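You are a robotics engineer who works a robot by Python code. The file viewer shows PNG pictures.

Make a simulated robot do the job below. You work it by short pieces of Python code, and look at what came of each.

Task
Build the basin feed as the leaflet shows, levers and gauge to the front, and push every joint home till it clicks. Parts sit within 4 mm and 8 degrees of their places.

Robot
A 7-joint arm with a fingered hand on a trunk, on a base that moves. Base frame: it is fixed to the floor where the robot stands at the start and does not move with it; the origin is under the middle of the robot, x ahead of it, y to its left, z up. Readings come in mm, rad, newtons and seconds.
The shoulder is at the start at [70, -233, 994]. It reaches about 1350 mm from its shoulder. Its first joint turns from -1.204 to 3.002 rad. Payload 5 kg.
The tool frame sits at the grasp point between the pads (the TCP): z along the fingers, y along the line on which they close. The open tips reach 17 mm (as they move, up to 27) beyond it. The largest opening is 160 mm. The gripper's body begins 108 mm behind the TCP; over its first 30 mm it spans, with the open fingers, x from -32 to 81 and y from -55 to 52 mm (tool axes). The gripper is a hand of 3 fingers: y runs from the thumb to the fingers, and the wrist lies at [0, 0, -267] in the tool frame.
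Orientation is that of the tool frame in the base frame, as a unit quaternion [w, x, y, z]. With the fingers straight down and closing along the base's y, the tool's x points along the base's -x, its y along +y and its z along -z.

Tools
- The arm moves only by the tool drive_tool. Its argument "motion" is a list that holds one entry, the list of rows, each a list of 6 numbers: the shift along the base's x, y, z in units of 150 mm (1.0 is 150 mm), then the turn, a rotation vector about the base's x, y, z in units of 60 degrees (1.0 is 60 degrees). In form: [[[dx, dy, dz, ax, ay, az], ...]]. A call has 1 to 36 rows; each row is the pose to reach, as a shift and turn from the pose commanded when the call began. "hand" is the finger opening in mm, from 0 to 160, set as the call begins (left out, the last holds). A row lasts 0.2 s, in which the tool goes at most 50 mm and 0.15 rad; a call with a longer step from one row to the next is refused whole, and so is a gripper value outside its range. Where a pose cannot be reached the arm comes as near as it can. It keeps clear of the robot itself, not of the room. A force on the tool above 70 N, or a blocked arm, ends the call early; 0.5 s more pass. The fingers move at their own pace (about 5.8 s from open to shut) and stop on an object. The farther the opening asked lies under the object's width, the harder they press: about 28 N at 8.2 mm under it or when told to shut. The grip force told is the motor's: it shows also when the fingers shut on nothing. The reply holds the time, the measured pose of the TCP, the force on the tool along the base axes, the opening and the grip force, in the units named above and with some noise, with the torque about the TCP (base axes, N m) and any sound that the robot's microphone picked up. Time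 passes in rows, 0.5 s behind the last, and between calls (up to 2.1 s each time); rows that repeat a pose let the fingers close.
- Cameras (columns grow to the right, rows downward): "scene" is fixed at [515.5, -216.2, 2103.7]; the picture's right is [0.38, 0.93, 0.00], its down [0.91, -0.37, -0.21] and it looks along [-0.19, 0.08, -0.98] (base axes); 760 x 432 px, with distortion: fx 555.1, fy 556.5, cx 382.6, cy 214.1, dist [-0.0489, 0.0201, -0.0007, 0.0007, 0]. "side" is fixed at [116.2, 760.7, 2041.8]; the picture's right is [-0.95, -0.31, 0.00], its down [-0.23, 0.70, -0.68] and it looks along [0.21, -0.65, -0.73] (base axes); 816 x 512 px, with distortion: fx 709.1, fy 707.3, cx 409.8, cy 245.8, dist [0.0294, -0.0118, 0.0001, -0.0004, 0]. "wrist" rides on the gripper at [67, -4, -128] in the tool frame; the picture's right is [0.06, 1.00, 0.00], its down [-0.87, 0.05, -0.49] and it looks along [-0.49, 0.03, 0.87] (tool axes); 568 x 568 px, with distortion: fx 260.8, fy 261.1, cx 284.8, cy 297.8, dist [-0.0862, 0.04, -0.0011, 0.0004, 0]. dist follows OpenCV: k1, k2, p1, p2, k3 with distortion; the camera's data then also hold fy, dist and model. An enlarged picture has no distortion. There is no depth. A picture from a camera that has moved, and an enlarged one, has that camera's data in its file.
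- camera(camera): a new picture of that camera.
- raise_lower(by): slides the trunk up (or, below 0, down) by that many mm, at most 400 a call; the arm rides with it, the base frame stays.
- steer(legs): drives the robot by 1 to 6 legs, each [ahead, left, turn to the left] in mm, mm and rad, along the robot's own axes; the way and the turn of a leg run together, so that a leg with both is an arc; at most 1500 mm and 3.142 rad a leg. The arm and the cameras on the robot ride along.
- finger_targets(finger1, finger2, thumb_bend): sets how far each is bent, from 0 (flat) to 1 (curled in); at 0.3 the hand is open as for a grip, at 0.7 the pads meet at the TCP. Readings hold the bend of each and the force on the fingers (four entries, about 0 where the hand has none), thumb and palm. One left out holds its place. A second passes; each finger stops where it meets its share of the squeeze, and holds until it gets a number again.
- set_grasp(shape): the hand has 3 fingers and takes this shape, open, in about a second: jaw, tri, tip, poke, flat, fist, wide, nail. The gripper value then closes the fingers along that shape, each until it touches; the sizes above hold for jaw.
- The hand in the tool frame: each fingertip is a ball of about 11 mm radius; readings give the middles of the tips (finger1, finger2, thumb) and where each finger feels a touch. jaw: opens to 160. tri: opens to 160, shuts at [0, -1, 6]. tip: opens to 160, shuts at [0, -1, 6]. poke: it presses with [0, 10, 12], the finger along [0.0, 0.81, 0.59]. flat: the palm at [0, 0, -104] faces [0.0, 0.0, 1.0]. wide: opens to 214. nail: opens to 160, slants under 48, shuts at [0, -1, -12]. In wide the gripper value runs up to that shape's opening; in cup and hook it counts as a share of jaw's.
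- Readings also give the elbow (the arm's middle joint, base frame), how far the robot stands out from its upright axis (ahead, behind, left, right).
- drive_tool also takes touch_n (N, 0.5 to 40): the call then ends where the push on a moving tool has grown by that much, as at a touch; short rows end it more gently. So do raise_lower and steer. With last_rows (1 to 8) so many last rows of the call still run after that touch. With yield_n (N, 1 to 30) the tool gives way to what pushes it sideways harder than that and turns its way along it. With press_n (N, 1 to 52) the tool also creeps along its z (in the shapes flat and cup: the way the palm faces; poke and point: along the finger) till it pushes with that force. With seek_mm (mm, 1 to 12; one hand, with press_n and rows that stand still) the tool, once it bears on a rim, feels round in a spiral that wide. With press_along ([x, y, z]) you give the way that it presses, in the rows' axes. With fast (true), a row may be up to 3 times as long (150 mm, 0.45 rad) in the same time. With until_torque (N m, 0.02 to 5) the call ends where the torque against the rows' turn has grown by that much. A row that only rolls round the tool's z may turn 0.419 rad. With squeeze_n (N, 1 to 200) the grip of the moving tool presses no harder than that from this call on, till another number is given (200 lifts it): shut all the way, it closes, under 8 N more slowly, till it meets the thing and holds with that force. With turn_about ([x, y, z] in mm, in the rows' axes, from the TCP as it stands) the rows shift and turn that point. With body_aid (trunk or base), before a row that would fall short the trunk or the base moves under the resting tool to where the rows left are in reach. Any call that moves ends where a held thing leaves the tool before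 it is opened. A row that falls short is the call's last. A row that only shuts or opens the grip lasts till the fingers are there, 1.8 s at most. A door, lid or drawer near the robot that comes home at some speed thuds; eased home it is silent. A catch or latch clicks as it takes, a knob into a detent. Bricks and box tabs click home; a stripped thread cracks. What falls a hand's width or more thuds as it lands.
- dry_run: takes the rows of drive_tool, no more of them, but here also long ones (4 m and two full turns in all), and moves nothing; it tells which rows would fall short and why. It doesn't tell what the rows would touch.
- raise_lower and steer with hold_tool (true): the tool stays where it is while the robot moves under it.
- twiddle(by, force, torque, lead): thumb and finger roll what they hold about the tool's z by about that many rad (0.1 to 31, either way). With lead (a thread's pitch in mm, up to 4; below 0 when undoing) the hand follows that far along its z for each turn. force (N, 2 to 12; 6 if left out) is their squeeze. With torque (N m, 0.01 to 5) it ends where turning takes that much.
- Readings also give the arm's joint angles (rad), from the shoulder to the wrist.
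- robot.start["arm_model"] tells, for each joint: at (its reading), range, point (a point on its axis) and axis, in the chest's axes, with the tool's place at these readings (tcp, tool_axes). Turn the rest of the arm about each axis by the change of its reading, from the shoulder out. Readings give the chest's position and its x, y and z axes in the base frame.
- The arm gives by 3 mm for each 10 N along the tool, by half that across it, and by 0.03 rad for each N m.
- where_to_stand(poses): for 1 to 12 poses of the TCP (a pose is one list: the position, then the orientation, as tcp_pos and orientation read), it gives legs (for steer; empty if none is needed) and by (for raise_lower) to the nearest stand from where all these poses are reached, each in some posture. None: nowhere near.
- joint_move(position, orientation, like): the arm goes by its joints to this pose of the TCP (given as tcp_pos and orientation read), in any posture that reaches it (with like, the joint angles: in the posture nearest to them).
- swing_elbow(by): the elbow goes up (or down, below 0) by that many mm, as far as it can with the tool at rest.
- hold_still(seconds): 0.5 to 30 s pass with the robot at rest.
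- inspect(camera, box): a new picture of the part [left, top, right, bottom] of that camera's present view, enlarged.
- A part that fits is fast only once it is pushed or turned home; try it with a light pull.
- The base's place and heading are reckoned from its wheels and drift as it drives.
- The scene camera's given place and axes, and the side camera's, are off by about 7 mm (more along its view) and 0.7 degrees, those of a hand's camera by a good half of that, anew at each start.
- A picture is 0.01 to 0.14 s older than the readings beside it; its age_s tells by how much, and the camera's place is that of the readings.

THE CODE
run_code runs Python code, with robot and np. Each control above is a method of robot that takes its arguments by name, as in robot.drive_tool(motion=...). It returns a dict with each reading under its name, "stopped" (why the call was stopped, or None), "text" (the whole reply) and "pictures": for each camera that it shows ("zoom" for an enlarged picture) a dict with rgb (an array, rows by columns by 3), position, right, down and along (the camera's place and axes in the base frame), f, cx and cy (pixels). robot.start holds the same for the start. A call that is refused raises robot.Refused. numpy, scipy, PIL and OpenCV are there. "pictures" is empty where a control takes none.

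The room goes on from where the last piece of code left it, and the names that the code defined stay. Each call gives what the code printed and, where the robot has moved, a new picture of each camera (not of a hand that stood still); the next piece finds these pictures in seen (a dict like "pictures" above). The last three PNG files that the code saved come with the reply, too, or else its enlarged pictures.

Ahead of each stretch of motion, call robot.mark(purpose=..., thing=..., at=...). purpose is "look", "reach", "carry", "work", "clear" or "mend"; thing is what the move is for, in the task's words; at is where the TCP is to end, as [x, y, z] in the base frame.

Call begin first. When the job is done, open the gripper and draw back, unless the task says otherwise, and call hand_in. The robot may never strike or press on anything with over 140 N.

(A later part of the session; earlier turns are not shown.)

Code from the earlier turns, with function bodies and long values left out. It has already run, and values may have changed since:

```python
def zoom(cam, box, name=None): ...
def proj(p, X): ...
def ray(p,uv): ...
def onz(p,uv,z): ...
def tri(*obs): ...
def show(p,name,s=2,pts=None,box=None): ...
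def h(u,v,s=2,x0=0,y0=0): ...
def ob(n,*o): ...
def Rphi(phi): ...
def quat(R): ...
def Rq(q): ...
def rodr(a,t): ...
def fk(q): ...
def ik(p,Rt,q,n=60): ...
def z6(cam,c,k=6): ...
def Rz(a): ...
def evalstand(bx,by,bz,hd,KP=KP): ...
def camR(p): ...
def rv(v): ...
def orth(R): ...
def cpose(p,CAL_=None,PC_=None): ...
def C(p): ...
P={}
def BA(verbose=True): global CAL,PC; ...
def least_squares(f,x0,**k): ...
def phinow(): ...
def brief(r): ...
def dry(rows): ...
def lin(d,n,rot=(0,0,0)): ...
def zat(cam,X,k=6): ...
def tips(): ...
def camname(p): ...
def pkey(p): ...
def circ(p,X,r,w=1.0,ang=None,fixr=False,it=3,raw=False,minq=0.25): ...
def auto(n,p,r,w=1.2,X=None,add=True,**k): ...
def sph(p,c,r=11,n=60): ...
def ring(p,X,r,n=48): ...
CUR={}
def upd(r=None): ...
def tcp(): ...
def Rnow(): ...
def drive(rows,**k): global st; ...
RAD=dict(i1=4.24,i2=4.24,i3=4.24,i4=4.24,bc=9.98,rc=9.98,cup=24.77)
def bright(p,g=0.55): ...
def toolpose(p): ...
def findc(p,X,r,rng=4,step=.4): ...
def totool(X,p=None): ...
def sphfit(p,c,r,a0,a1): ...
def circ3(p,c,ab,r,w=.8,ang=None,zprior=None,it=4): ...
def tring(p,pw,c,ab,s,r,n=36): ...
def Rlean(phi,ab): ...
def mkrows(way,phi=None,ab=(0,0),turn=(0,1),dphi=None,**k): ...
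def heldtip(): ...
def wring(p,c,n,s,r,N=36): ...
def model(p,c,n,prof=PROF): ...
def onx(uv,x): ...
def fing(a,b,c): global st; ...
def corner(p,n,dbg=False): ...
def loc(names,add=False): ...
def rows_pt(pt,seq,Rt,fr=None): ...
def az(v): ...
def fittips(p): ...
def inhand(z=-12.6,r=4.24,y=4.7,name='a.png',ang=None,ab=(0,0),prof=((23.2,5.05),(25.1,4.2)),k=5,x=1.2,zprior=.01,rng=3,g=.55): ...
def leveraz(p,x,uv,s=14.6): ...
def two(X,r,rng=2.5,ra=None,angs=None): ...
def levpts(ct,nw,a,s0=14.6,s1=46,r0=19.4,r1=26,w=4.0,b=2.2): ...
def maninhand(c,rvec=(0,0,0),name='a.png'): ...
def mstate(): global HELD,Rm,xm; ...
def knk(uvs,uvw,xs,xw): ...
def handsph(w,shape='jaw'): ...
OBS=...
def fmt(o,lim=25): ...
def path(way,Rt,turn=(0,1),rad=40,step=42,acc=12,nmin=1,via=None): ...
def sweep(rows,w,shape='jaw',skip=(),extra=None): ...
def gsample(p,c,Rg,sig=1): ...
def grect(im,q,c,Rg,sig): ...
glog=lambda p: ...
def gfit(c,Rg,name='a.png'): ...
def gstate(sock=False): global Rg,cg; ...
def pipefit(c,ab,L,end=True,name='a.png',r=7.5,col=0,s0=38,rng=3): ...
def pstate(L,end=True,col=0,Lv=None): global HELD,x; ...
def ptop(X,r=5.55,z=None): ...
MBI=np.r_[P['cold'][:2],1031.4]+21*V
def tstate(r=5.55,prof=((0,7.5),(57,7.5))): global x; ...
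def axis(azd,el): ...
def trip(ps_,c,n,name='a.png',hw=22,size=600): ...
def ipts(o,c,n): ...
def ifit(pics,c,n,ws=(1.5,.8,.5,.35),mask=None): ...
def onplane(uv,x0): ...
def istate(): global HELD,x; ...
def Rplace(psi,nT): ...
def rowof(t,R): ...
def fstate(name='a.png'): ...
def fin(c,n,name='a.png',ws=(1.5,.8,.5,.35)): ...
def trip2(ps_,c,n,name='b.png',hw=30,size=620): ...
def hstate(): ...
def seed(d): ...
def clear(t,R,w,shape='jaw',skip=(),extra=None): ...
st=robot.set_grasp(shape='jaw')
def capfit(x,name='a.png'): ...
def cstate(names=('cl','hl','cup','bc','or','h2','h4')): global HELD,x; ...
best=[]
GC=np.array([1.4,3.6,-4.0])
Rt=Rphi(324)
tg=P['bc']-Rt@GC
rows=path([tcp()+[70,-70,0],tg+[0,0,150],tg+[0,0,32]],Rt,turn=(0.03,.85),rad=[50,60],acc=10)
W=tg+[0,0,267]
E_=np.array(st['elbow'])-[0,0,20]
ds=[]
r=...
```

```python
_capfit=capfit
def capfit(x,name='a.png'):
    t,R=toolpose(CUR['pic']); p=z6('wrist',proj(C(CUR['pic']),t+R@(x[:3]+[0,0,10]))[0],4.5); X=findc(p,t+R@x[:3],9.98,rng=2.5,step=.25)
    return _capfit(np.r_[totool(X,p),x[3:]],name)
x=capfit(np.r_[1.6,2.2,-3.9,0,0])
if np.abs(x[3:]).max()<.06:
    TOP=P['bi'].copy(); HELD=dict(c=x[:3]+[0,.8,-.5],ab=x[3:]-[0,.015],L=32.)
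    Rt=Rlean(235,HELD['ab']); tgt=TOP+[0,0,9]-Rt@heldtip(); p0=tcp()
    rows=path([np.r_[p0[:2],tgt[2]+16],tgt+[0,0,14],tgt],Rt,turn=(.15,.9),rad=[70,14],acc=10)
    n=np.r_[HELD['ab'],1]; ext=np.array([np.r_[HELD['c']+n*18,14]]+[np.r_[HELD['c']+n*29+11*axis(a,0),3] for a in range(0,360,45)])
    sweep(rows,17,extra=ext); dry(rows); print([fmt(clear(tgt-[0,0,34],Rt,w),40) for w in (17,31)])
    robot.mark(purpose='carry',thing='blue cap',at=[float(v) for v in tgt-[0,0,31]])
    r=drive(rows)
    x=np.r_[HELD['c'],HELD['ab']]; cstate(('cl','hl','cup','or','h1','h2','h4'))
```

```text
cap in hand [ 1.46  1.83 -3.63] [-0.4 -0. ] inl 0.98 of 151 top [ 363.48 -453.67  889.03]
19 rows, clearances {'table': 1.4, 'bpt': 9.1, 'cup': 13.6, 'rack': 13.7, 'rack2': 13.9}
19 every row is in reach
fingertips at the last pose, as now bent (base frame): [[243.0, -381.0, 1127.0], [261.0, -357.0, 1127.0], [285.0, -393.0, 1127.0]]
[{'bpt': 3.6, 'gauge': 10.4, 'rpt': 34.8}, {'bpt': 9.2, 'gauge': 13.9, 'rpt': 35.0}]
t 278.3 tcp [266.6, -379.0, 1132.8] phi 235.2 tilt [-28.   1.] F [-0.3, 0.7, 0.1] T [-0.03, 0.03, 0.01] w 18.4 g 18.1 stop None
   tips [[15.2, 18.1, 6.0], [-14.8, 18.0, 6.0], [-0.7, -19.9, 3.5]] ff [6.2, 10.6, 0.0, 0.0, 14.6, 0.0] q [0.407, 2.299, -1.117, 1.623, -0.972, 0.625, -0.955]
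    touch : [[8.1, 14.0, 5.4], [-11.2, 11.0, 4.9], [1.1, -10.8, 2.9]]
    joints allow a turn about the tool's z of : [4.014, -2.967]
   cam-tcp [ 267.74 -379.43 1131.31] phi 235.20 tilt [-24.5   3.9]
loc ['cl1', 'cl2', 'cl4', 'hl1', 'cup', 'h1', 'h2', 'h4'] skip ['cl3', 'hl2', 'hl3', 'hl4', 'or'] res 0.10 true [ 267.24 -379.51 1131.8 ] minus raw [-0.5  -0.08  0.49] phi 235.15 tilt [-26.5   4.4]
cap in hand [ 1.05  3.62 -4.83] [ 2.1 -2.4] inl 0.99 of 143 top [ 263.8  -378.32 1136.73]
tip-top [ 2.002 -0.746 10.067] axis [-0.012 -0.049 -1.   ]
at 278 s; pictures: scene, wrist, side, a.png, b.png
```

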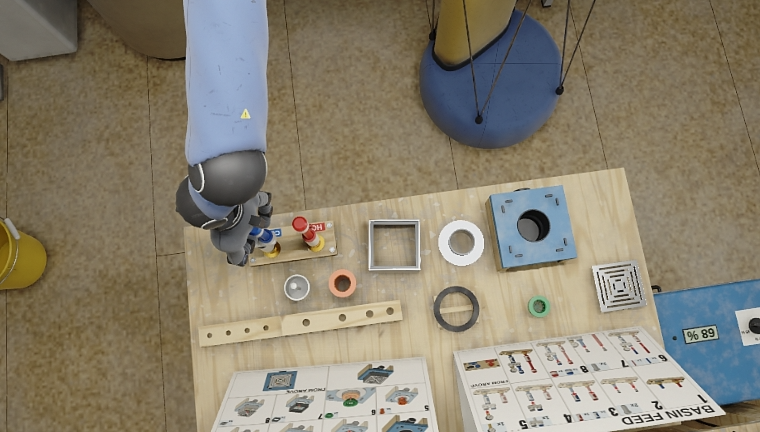

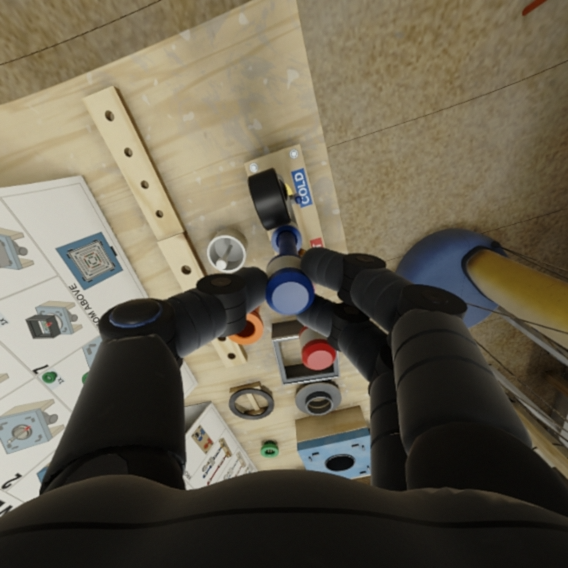

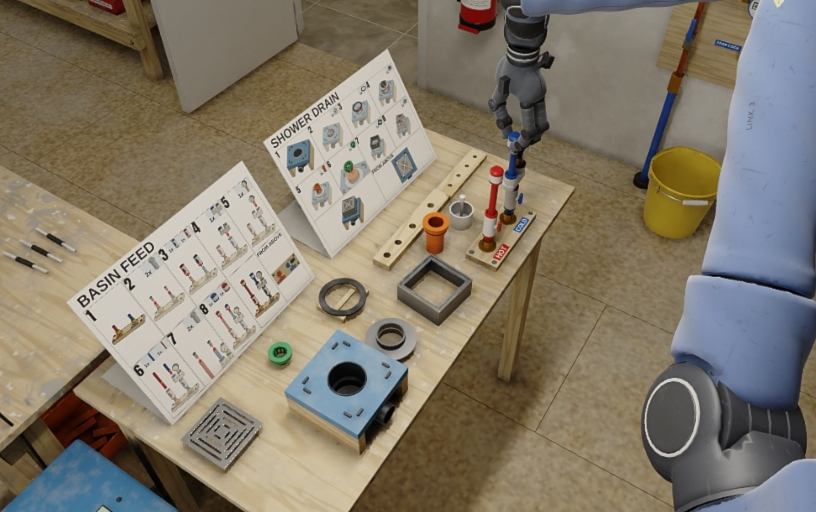

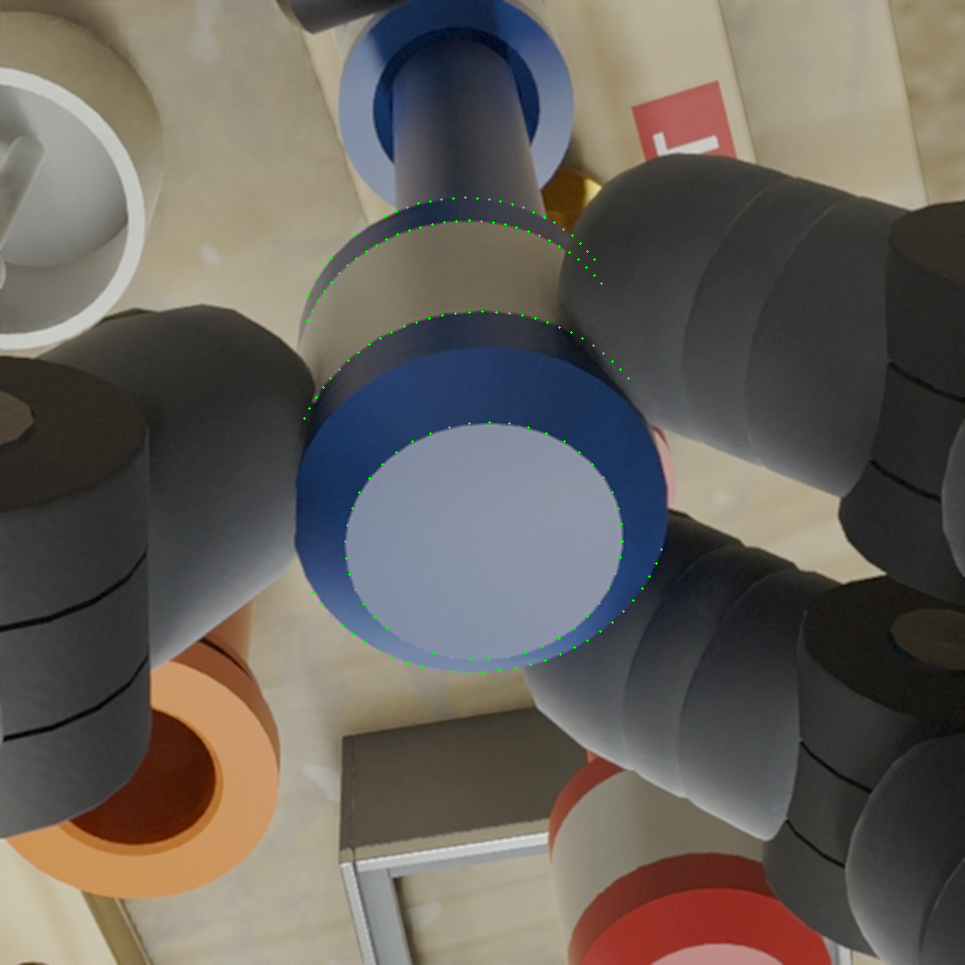

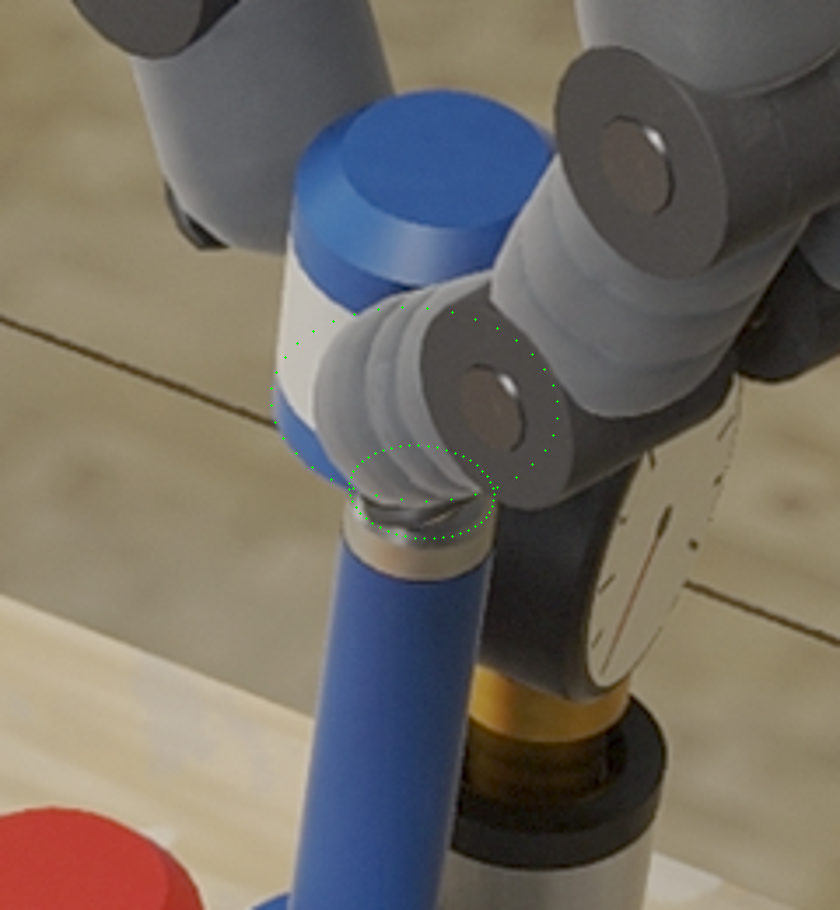

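```python
Rt=Rlean(235,HELD['ab']); tip=heldtip()
robot.mark(purpose='work',thing='blue cap',at=[float(v) for v in TOP+[0,0,-22]-Rt@tip])
off=np.r_[(MBI-TOP)[:2],0]
seq=[TOP+[0,0,z]+off*f for z,f in ((7,0),(3.5,0),(0,0),(-3,0),(-7,.2),(-10,.4),(-12.5,.5))]
r=drive(rows_pt(tip,seq,Rt,fr=[.6,1]),touch_n=6,squeeze_n=25)
dz=(tcp()+Rnow()@tip-TOP)[2]; print(dz)
if dz<-9: r=drive(lin([0,0,-20],8),touch_n=22)
x[2]-=1.5; cstate(('cl','hl','cup','or','h1','h2','h4')); print(MBI)
```

```text
t 279.9 tcp [264.6, -380.0, 1109.5] phi 234.9 tilt [-8. 50.] F [-0.1, -0.1, 1.4] T [0.04, 0.01, 0.02] w 18.4 g 17.5 stop None
   tips [[15.1, 17.9, 5.4], [-14.5, 17.4, 5.5], [-0.7, -19.9, 3.5]] ff [7.3, 11.0, 0.0, 0.0, 15.4, 0.1] q [0.438, 2.271, -1.157, 1.606, -0.951, 0.649, -0.962]
    touch : [[8.9, 13.4, 5.2], [-11.2, 11.0, 4.5], [0.5, -11.3, 2.0]]
    joints allow a turn about the tool's z of : [4.014, -3.142]
   cam-tcp [ 263.97 -380.46 1110.36] phi 234.97 tilt [-8.8 51.9]
-11.421791542519486
t 281.8 tcp [267.2, -378.4, 1096.7] phi 234.9 tilt [-10.  53.] F [-0.5, 1.7, 18.8] T [0.08, 0.06, -0.01] w 18.5 g 25.3 stop None
   tips [[15.1, 17.9, 5.4], [-14.5, 17.4, 5.5], [0.1, -19.5, 3.4]] ff [10.7, 17.4, 0.0, 0.0, 23.0, 0.0] q [0.442, 2.251, -1.168, 1.602, -0.939, 0.635, -0.956]
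    touch : [[8.6, 13.1, 4.7], [-11.1, 10.8, 4.2], [0.6, -10.1, 3.2]]
    joints allow a turn about the tool's z of : [4.014, -3.142]
    heard : snap
   cam-tcp [ 266.57 -379.09 1098.75] phi 234.91 tilt [-7.7 52.7]
loc ['cl1', 'cl2', 'cl4', 'hl1', 'hl4', 'cup', 'h1', 'h2', 'h4'] skip ['cl3', 'hl2', 'hl3', 'or'] res 0.09 true [ 266.89 -378.8  1097.81] minus raw [ 0.32  0.29 -0.94] phi 234.87 tilt [-8.2 52.7]
cap in hand [ 0.81  3.72 -6.45] [ 2.5 -1.9] inl 0.99 of 141 top [ 263.44 -377.66 1104.36]
tip-top [  1.852   1.446 -22.341] axis [-0.006 -0.001 -1.001]
[ 262.082 -378.171 1031.4  ]
at 282 s; pictures: scene, wrist, side, a.png, b.png
```

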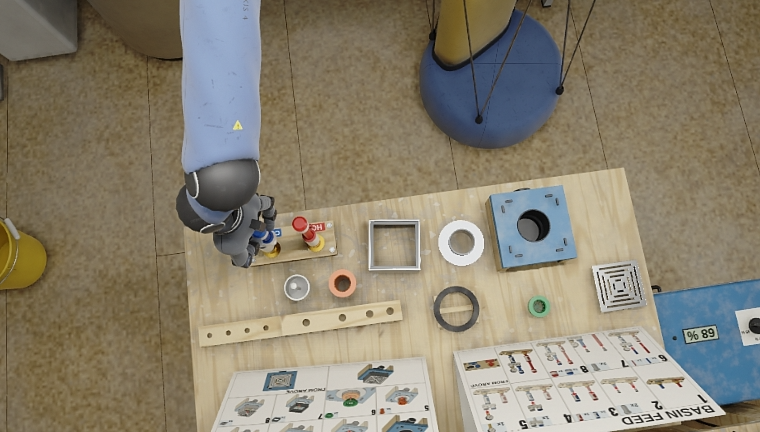

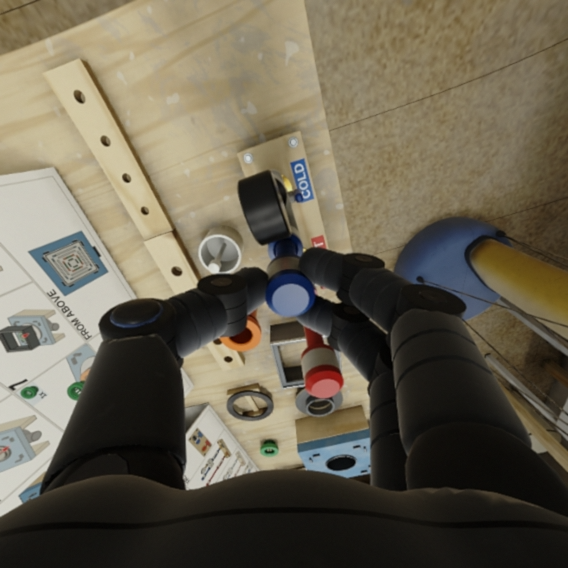

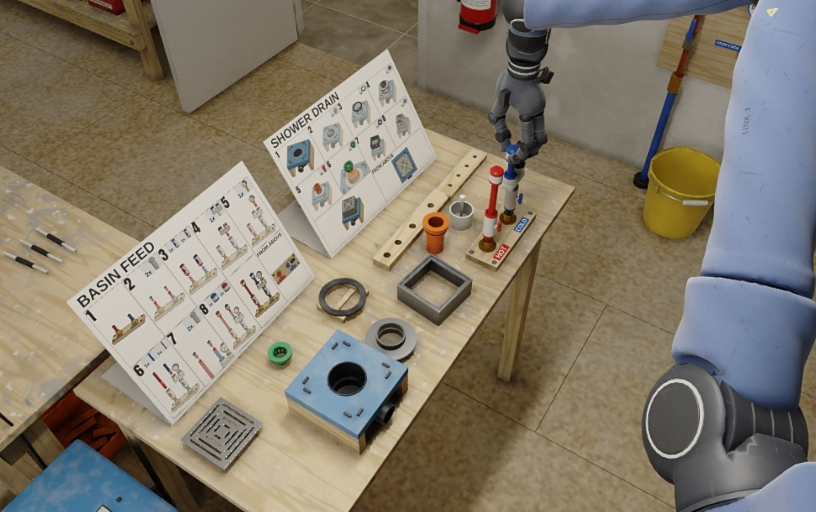

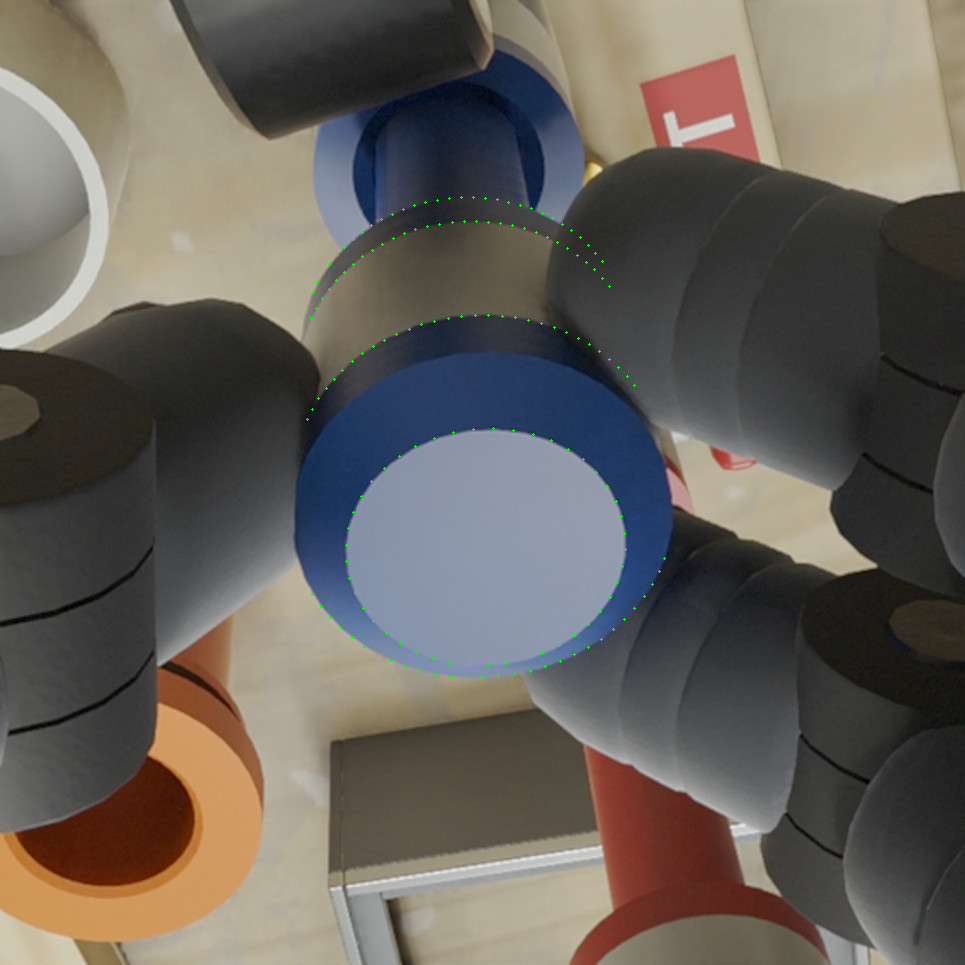

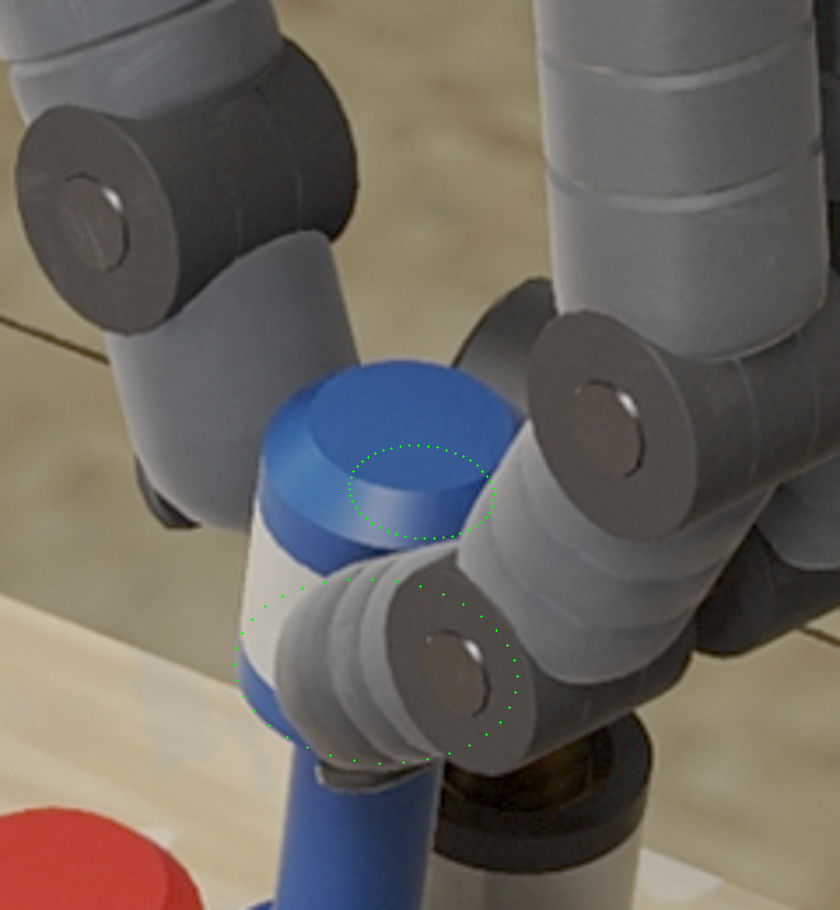

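```python
robot.mark(purpose='work',thing='blue cap (light test pull)',at=list(map(float,tcp()+[-1.0,-0.3,11.3])))
r=drive(lin([-1.0,-0.3,11.3],3))
print(r['text'])
x[2]+=1.3
cstate(('cl','hl','cup','or','h1','h2','h4'))
```

```text
t 282.9 tcp [265.1, -379.5, 1099.9] phi 234.7 tilt [-11.  53.] F [0.5, -0.6, -2.8] T [0.0, -0.01, 0.0] w 18.1 g 20.5 stop None
   tips [[15.1, 17.9, 5.4], [-14.7, 17.9, 6.1], [0.1, -19.5, 3.4]] ff [9.4, 13.2, 0.0, 0.1, 18.1, 0.0] q [0.443, 2.262, -1.169, 1.609, -0.939, 0.637, -0.956]
    touch : [[9.3, 12.6, 4.1], [-10.2, 12.5, 4.9], [1.8, -10.9, 3.0]]
    joints allow a turn about the tool's z of : [4.014, -3.142]
   cam-tcp [ 263.61 -379.49 1098.58] phi 234.89 tilt [-9.9 52.7]
time: 282.9
tcp_pos: [265.1, -379.5, 1099.9]
orientation: [0.007, -0.46, 0.888, 0.026]
ft_force: [0.5, -0.6, -2.8]
torque: [0.0, -0.01, 0.0]
width: 18.1
grip_force: 20.5
shape: jaw
bend: [0.67, 0.67, 0.65]
finger forces: [9.4, 13.2, 0.0, 0.1, 18.1, 0.0]
fingertips: [[15.1, 17.9, 5.4], [-14.7, 17.9, 6.1], [0.1, -19.5, 3.4]]
touch: [[9.3, 12.6, 4.1], [-10.2, 12.5, 4.9], [1.8, -10.9, 3.0]]
joint angles: [0.443, 2.262, -1.169, 1.609, -0.939, 0.637, -0.956]
elbow: [-77.2, -158.9, 1641.0]
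joints allow a turn about the tool's z of: [4.014, -3.142]
trunk travel left (down, up): [-725.0, 215.0]
robot x, y, heading: [-230.5, 513.7, 0.31]
stands out: [281.0, 280.0, 280.0, 1075.0]
chest position: [-228.0, 501.6, 1335.2]
chest axes: [[0.9527, 0.3041, -0.0005], [-0.304, 0.9526, 0.0072], [0.0027, -0.0067, 1.0]]
loc ['cl1', 'cl2', 'cl4', 'hl1', 'cup', 'h1', 'h2', 'h4'] skip ['cl3', 'hl2', 'hl3', 'hl4', 'or'] res 0.08 true [ 264.14 -380.52 1099.5 ] minus raw [ 0.53 -1.03  0.92] phi 234.82 tilt [-9.8 53. ]
cap in hand [ 1.02  3.68 -5.23] [ 1.9 -2.3] inl 0.99 of 141 top [ 260.6  -379.51 1104.82]
tip-top [ -0.685  -0.295 -21.883] axis [ 0.004  0.002 -1.001]
at 283 s; pictures: scene, wrist, side, a.png, b.png
```

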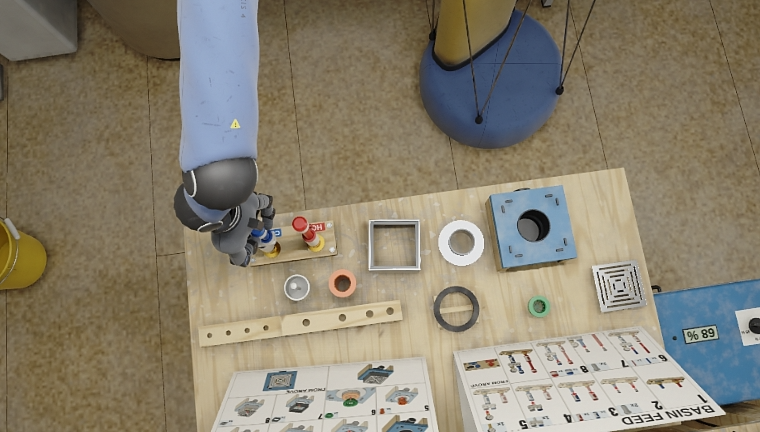

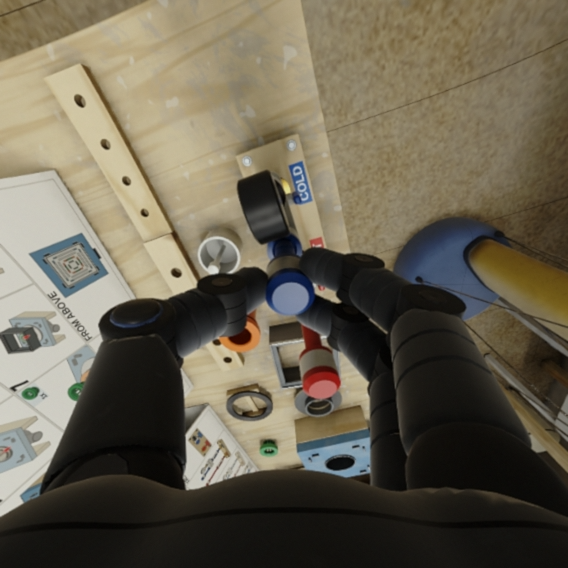

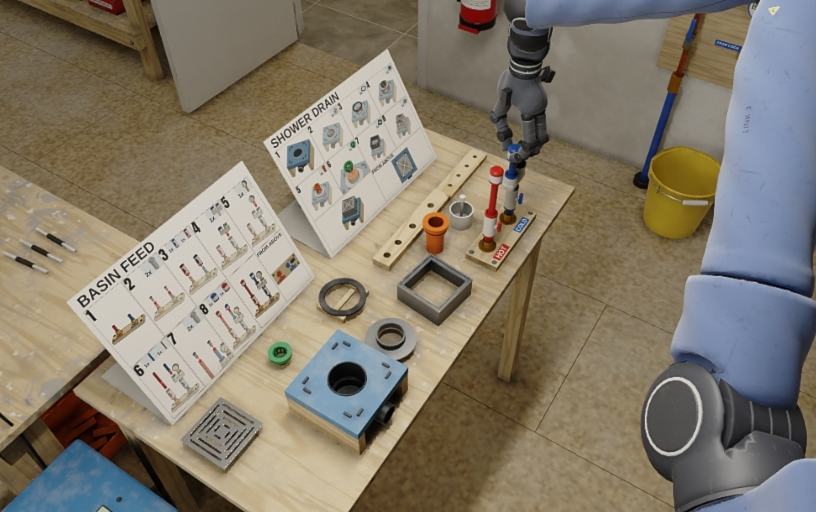

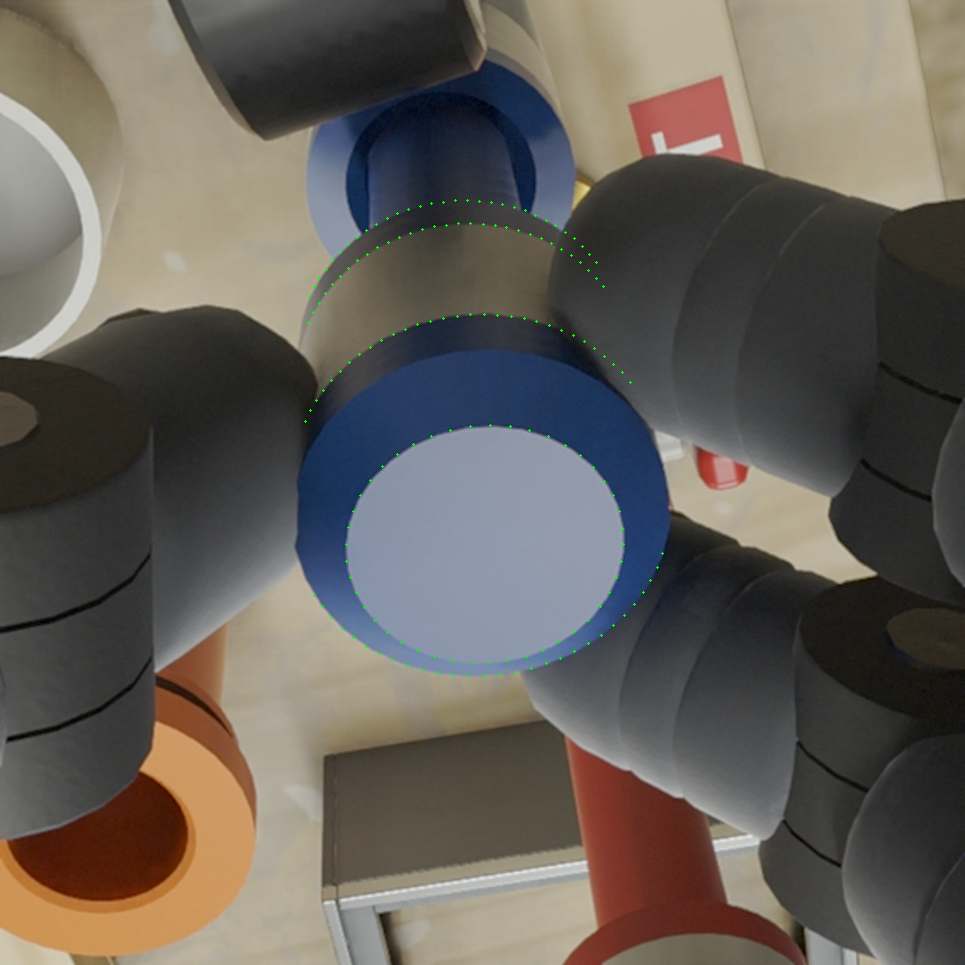

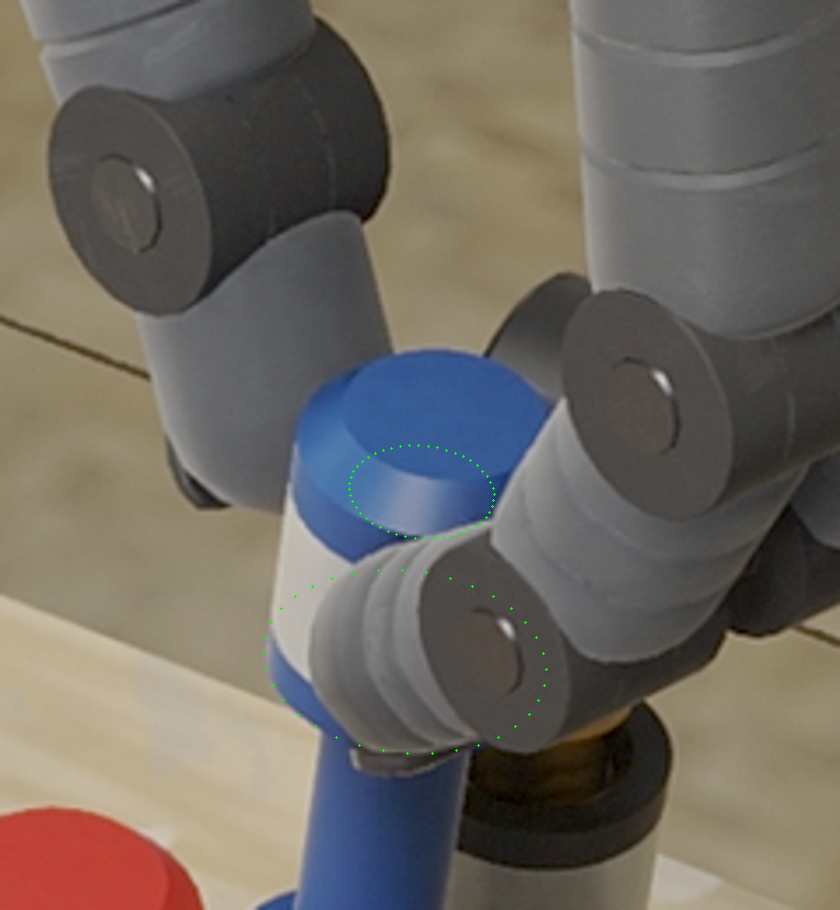

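```python
robot.mark(purpose='work',thing='blue cap (ease off, upright)',at=list(map(float,tcp()+[1.3,1.3,-0.5])))
r=drive(lin([1.3,1.4,-1.2],1))
cstate(('cl','hl','cup','or','h1','h2','h4'))
import inspect as _i
```

```text
t 283.6 tcp [264.8, -378.3, 1098.9] phi 234.9 tilt [-8. 50.] F [0.3, -1.1, 0.1] T [-0.01, 0.01, -0.03] w 18.0 g 16.9 stop None
   tips [[15.1, 17.9, 5.4], [-14.7, 17.9, 6.1], [0.1, -19.5, 3.4]] ff [9.6, 13.2, 0.0, 0.1, 17.8, 0.0] q [0.443, 2.262, -1.168, 1.611, -0.939, 0.634, -0.953]
    touch : [[8.9, 13.1, 5.4], [-10.9, 11.8, 5.2], [0.5, -10.8, 3.2]]
    joints allow a turn about the tool's z of : [4.014, -3.142]
   cam-tcp [ 264.45 -379.01 1097.9 ] phi 234.84 tilt [-9.2 51.3]
loc ['cl1', 'cl2', 'cl4', 'hl1', 'cup', 'h1', 'h2', 'h4'] skip ['cl3', 'hl2', 'hl3', 'hl4', 'or'] res 0.08 true [ 264.68 -379.15 1099.25] minus raw [ 0.23 -0.14  1.35] phi 234.82 tilt [-9.3 51.4]
cap in hand [ 0.87  3.7  -5.31] [ 2.5 -2.3] inl 0.98 of 140 top [ 261.21 -378.01 1104.67]
tip-top [ -0.242   0.929 -22.032] axis [-0.001 -0.006 -1.002]
at 284 s; pictures: scene, wrist, side, a.png, b.png
```

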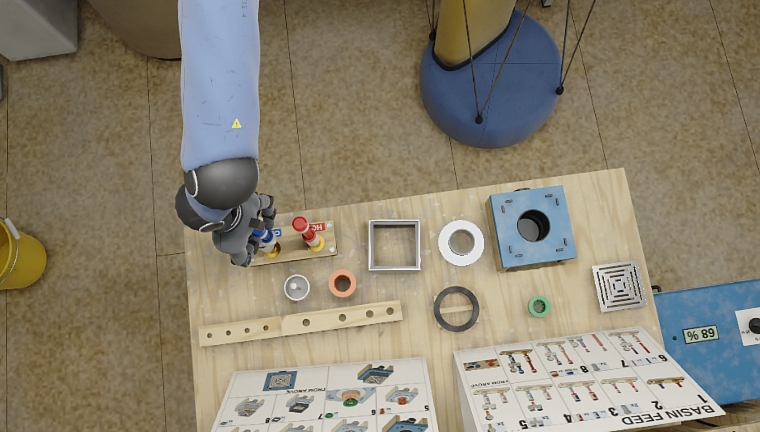

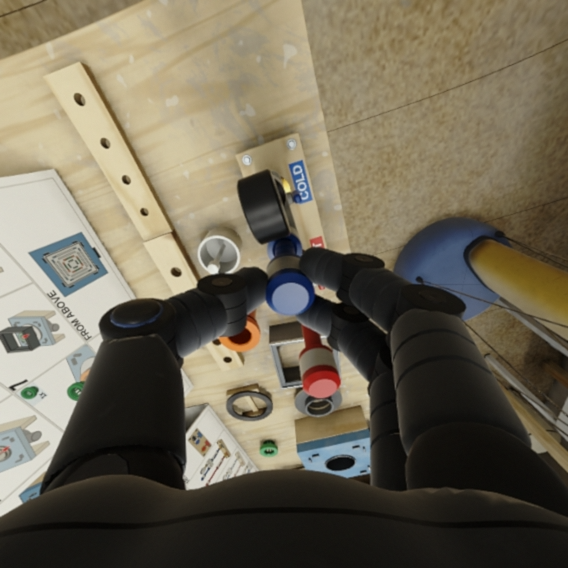

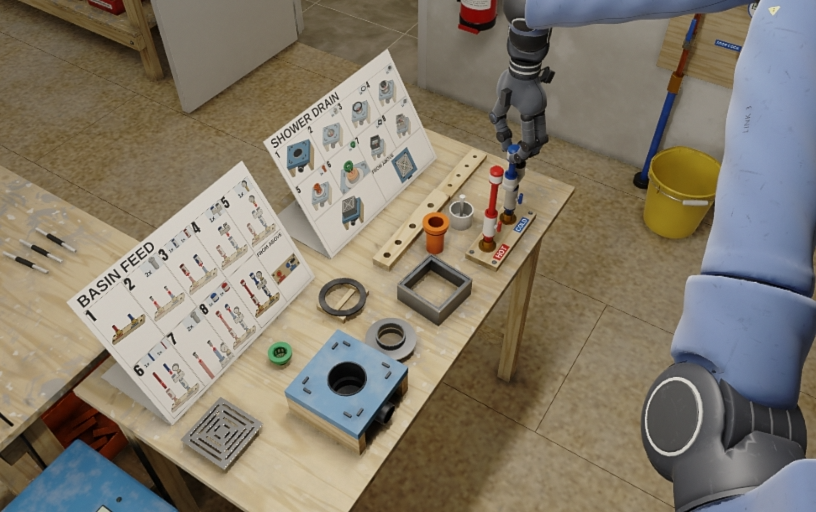

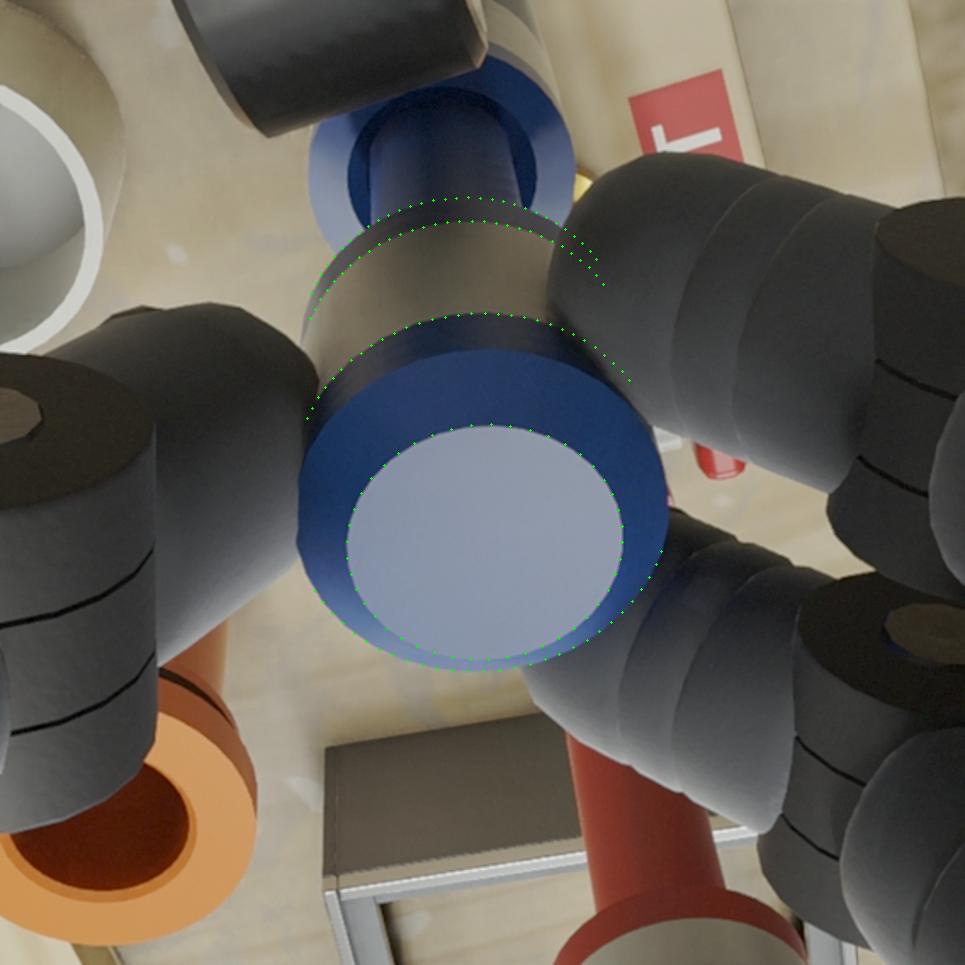

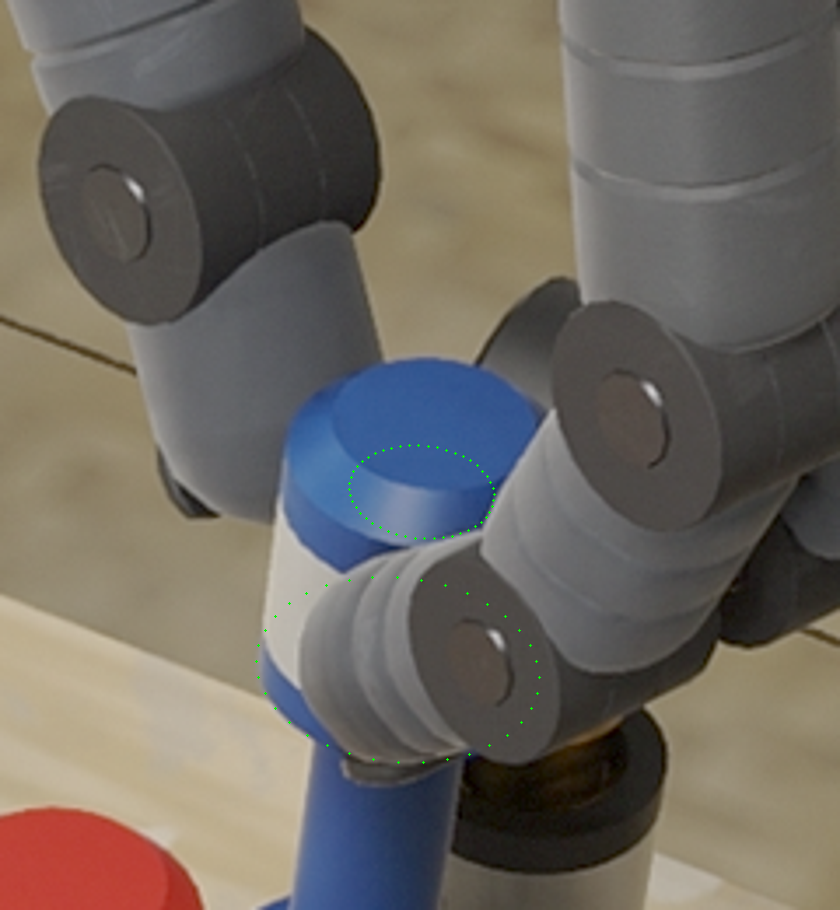

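```python
y_=Rnow()[:,1]*1.0; y_[2]=0
d_=np.array([np.cos(np.radians(195)),np.sin(np.radians(195)),0])
offs=[y_*f+np.array([0,0,s])+d_*h for f,s,h in ((0,0,0),(.3,0,0),(1,5,0),(1,21,0),(1,44,2),(1,68,16),(1,86,45),(1,96,80),(1,100,112),(1,101,132),(1,101,140))]
rows=[np.r_[o/150,0,0,0] for o in offs]
print(np.round(np.linalg.norm(np.diff(np.array([np.zeros(3)]+offs),axis=0),axis=1),1))
print(tcp()+offs[-1])
print(dry(rows))
try: print(sweep(rows,45))
except Exception as e: print(e)
```

```text
[ 0.   0.3  5.  16.  23.1 27.8 34.1 36.4 32.2 20.   8. ]
[ 128.635 -414.814 1200.255]
11 every row is in reach
fingertips at the last pose, as now bent (base frame): [[106.0, -416.0, 1196.0], [123.0, -392.0, 1196.0], [145.0, -425.0, 1196.0]]
None
11 rows, clearances {'bpt': 15.3, 'gauge': 18.6}
None
at 284 s; pictures: scene, wrist, side
```

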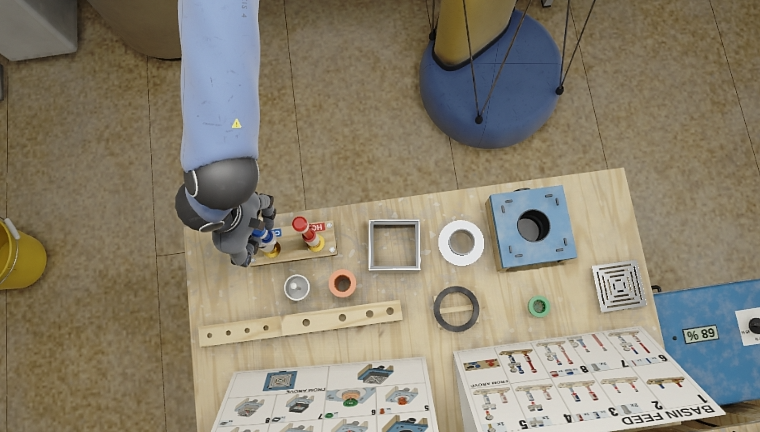

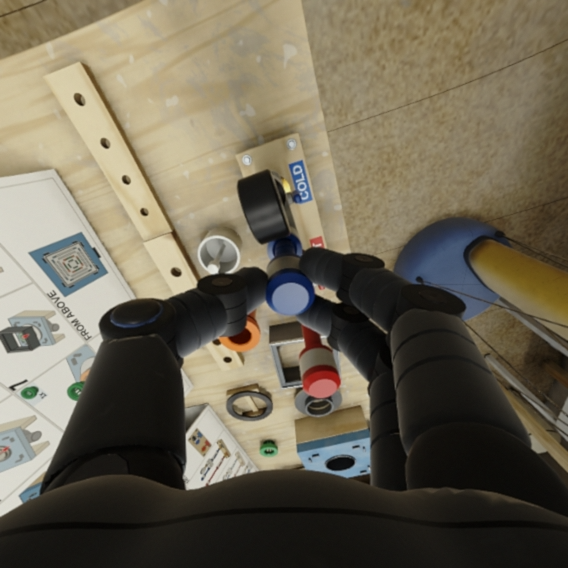

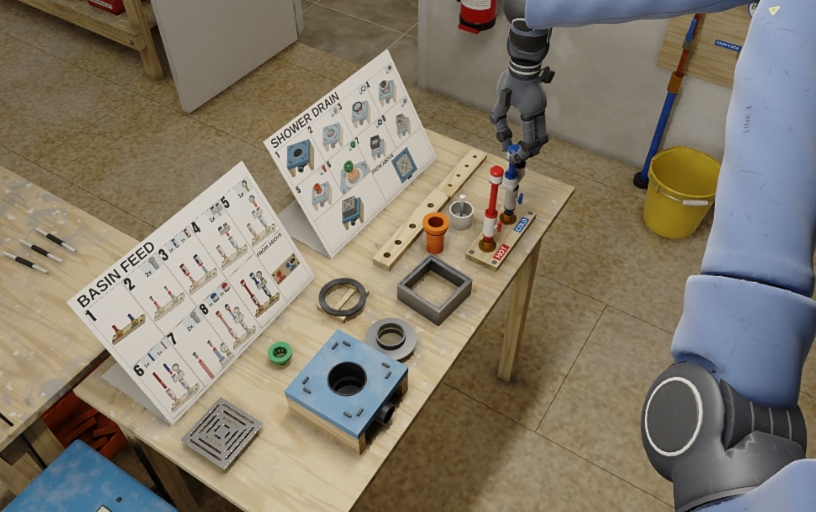

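```python
robot.mark(purpose='clear',thing='blue cap',at=list(map(float,tcp()+offs[-1])))
r=drive(rows,hand=80)
print(r['text'])
z1=robot.inspect(camera='side',box=[440,125,580,275])
z2=robot.inspect(camera='scene',box=[220,195,350,280])
z3=robot.inspect(camera='wrist',box=[170,160,420,410])
```

```text
t 287.9 tcp [128.5, -414.4, 1200.1] phi 234.9 tilt [-8. 50.] F [0.2, -0.3, -0.1] T [0.0, -0.03, -0.01] w 78.7 g 0.0 stop None
   tips [[15.3, 50.4, 6.9], [-14.9, 50.0, 6.0], [-0.3, -51.0, 5.2]] ff [0.0, 0.0, 0.0, 0.0, 0.0, 0.0] q [0.501, 2.471, -1.311, 1.627, -0.962, 0.77, -1.145]
    joints allow a turn about the tool's z of : [4.189, -2.967]
   cam-tcp [ 130.17 -414.99 1199.69] phi 234.88 tilt [-9.5 51.2]
time: 287.9
tcp_pos: [128.5, -414.4, 1200.1]
orientation: [0.008, -0.461, 0.887, 0.024]
ft_force: [0.2, -0.3, -0.1]
torque: [0.0, -0.03, -0.01]
width: 78.7
grip_force: 0.0
shape: jaw
bend: [0.5, 0.5, 0.51]
finger forces: [0.0, 0.0, 0.0, 0.0, 0.0, 0.0]
fingertips: [[15.3, 50.4, 6.9], [-14.9, 50.0, 6.0], [-0.3, -51.0, 5.2]]
joint angles: [0.501, 2.471, -1.311, 1.627, -0.962, 0.77, -1.145]
elbow: [-161.3, -107.2, 1706.2]
joints allow a turn about the tool's z of: [4.189, -2.967]
trunk travel left (down, up): [-725.0, 215.0]
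robot x, y, heading: [-230.6, 513.7, 0.31]
stands out: [280.0, 280.0, 280.0, 1076.0]
chest position: [-229.0, 501.8, 1333.3]
chest axes: [[0.9527, 0.3041, 0.0002], [-0.304, 0.9526, 0.0065], [0.0018, -0.0063, 1.0]]
at 288 s; pictures: scene, wrist, side, 1677_zoom.png, 1678_zoom.png, 1679_zoom.png
```

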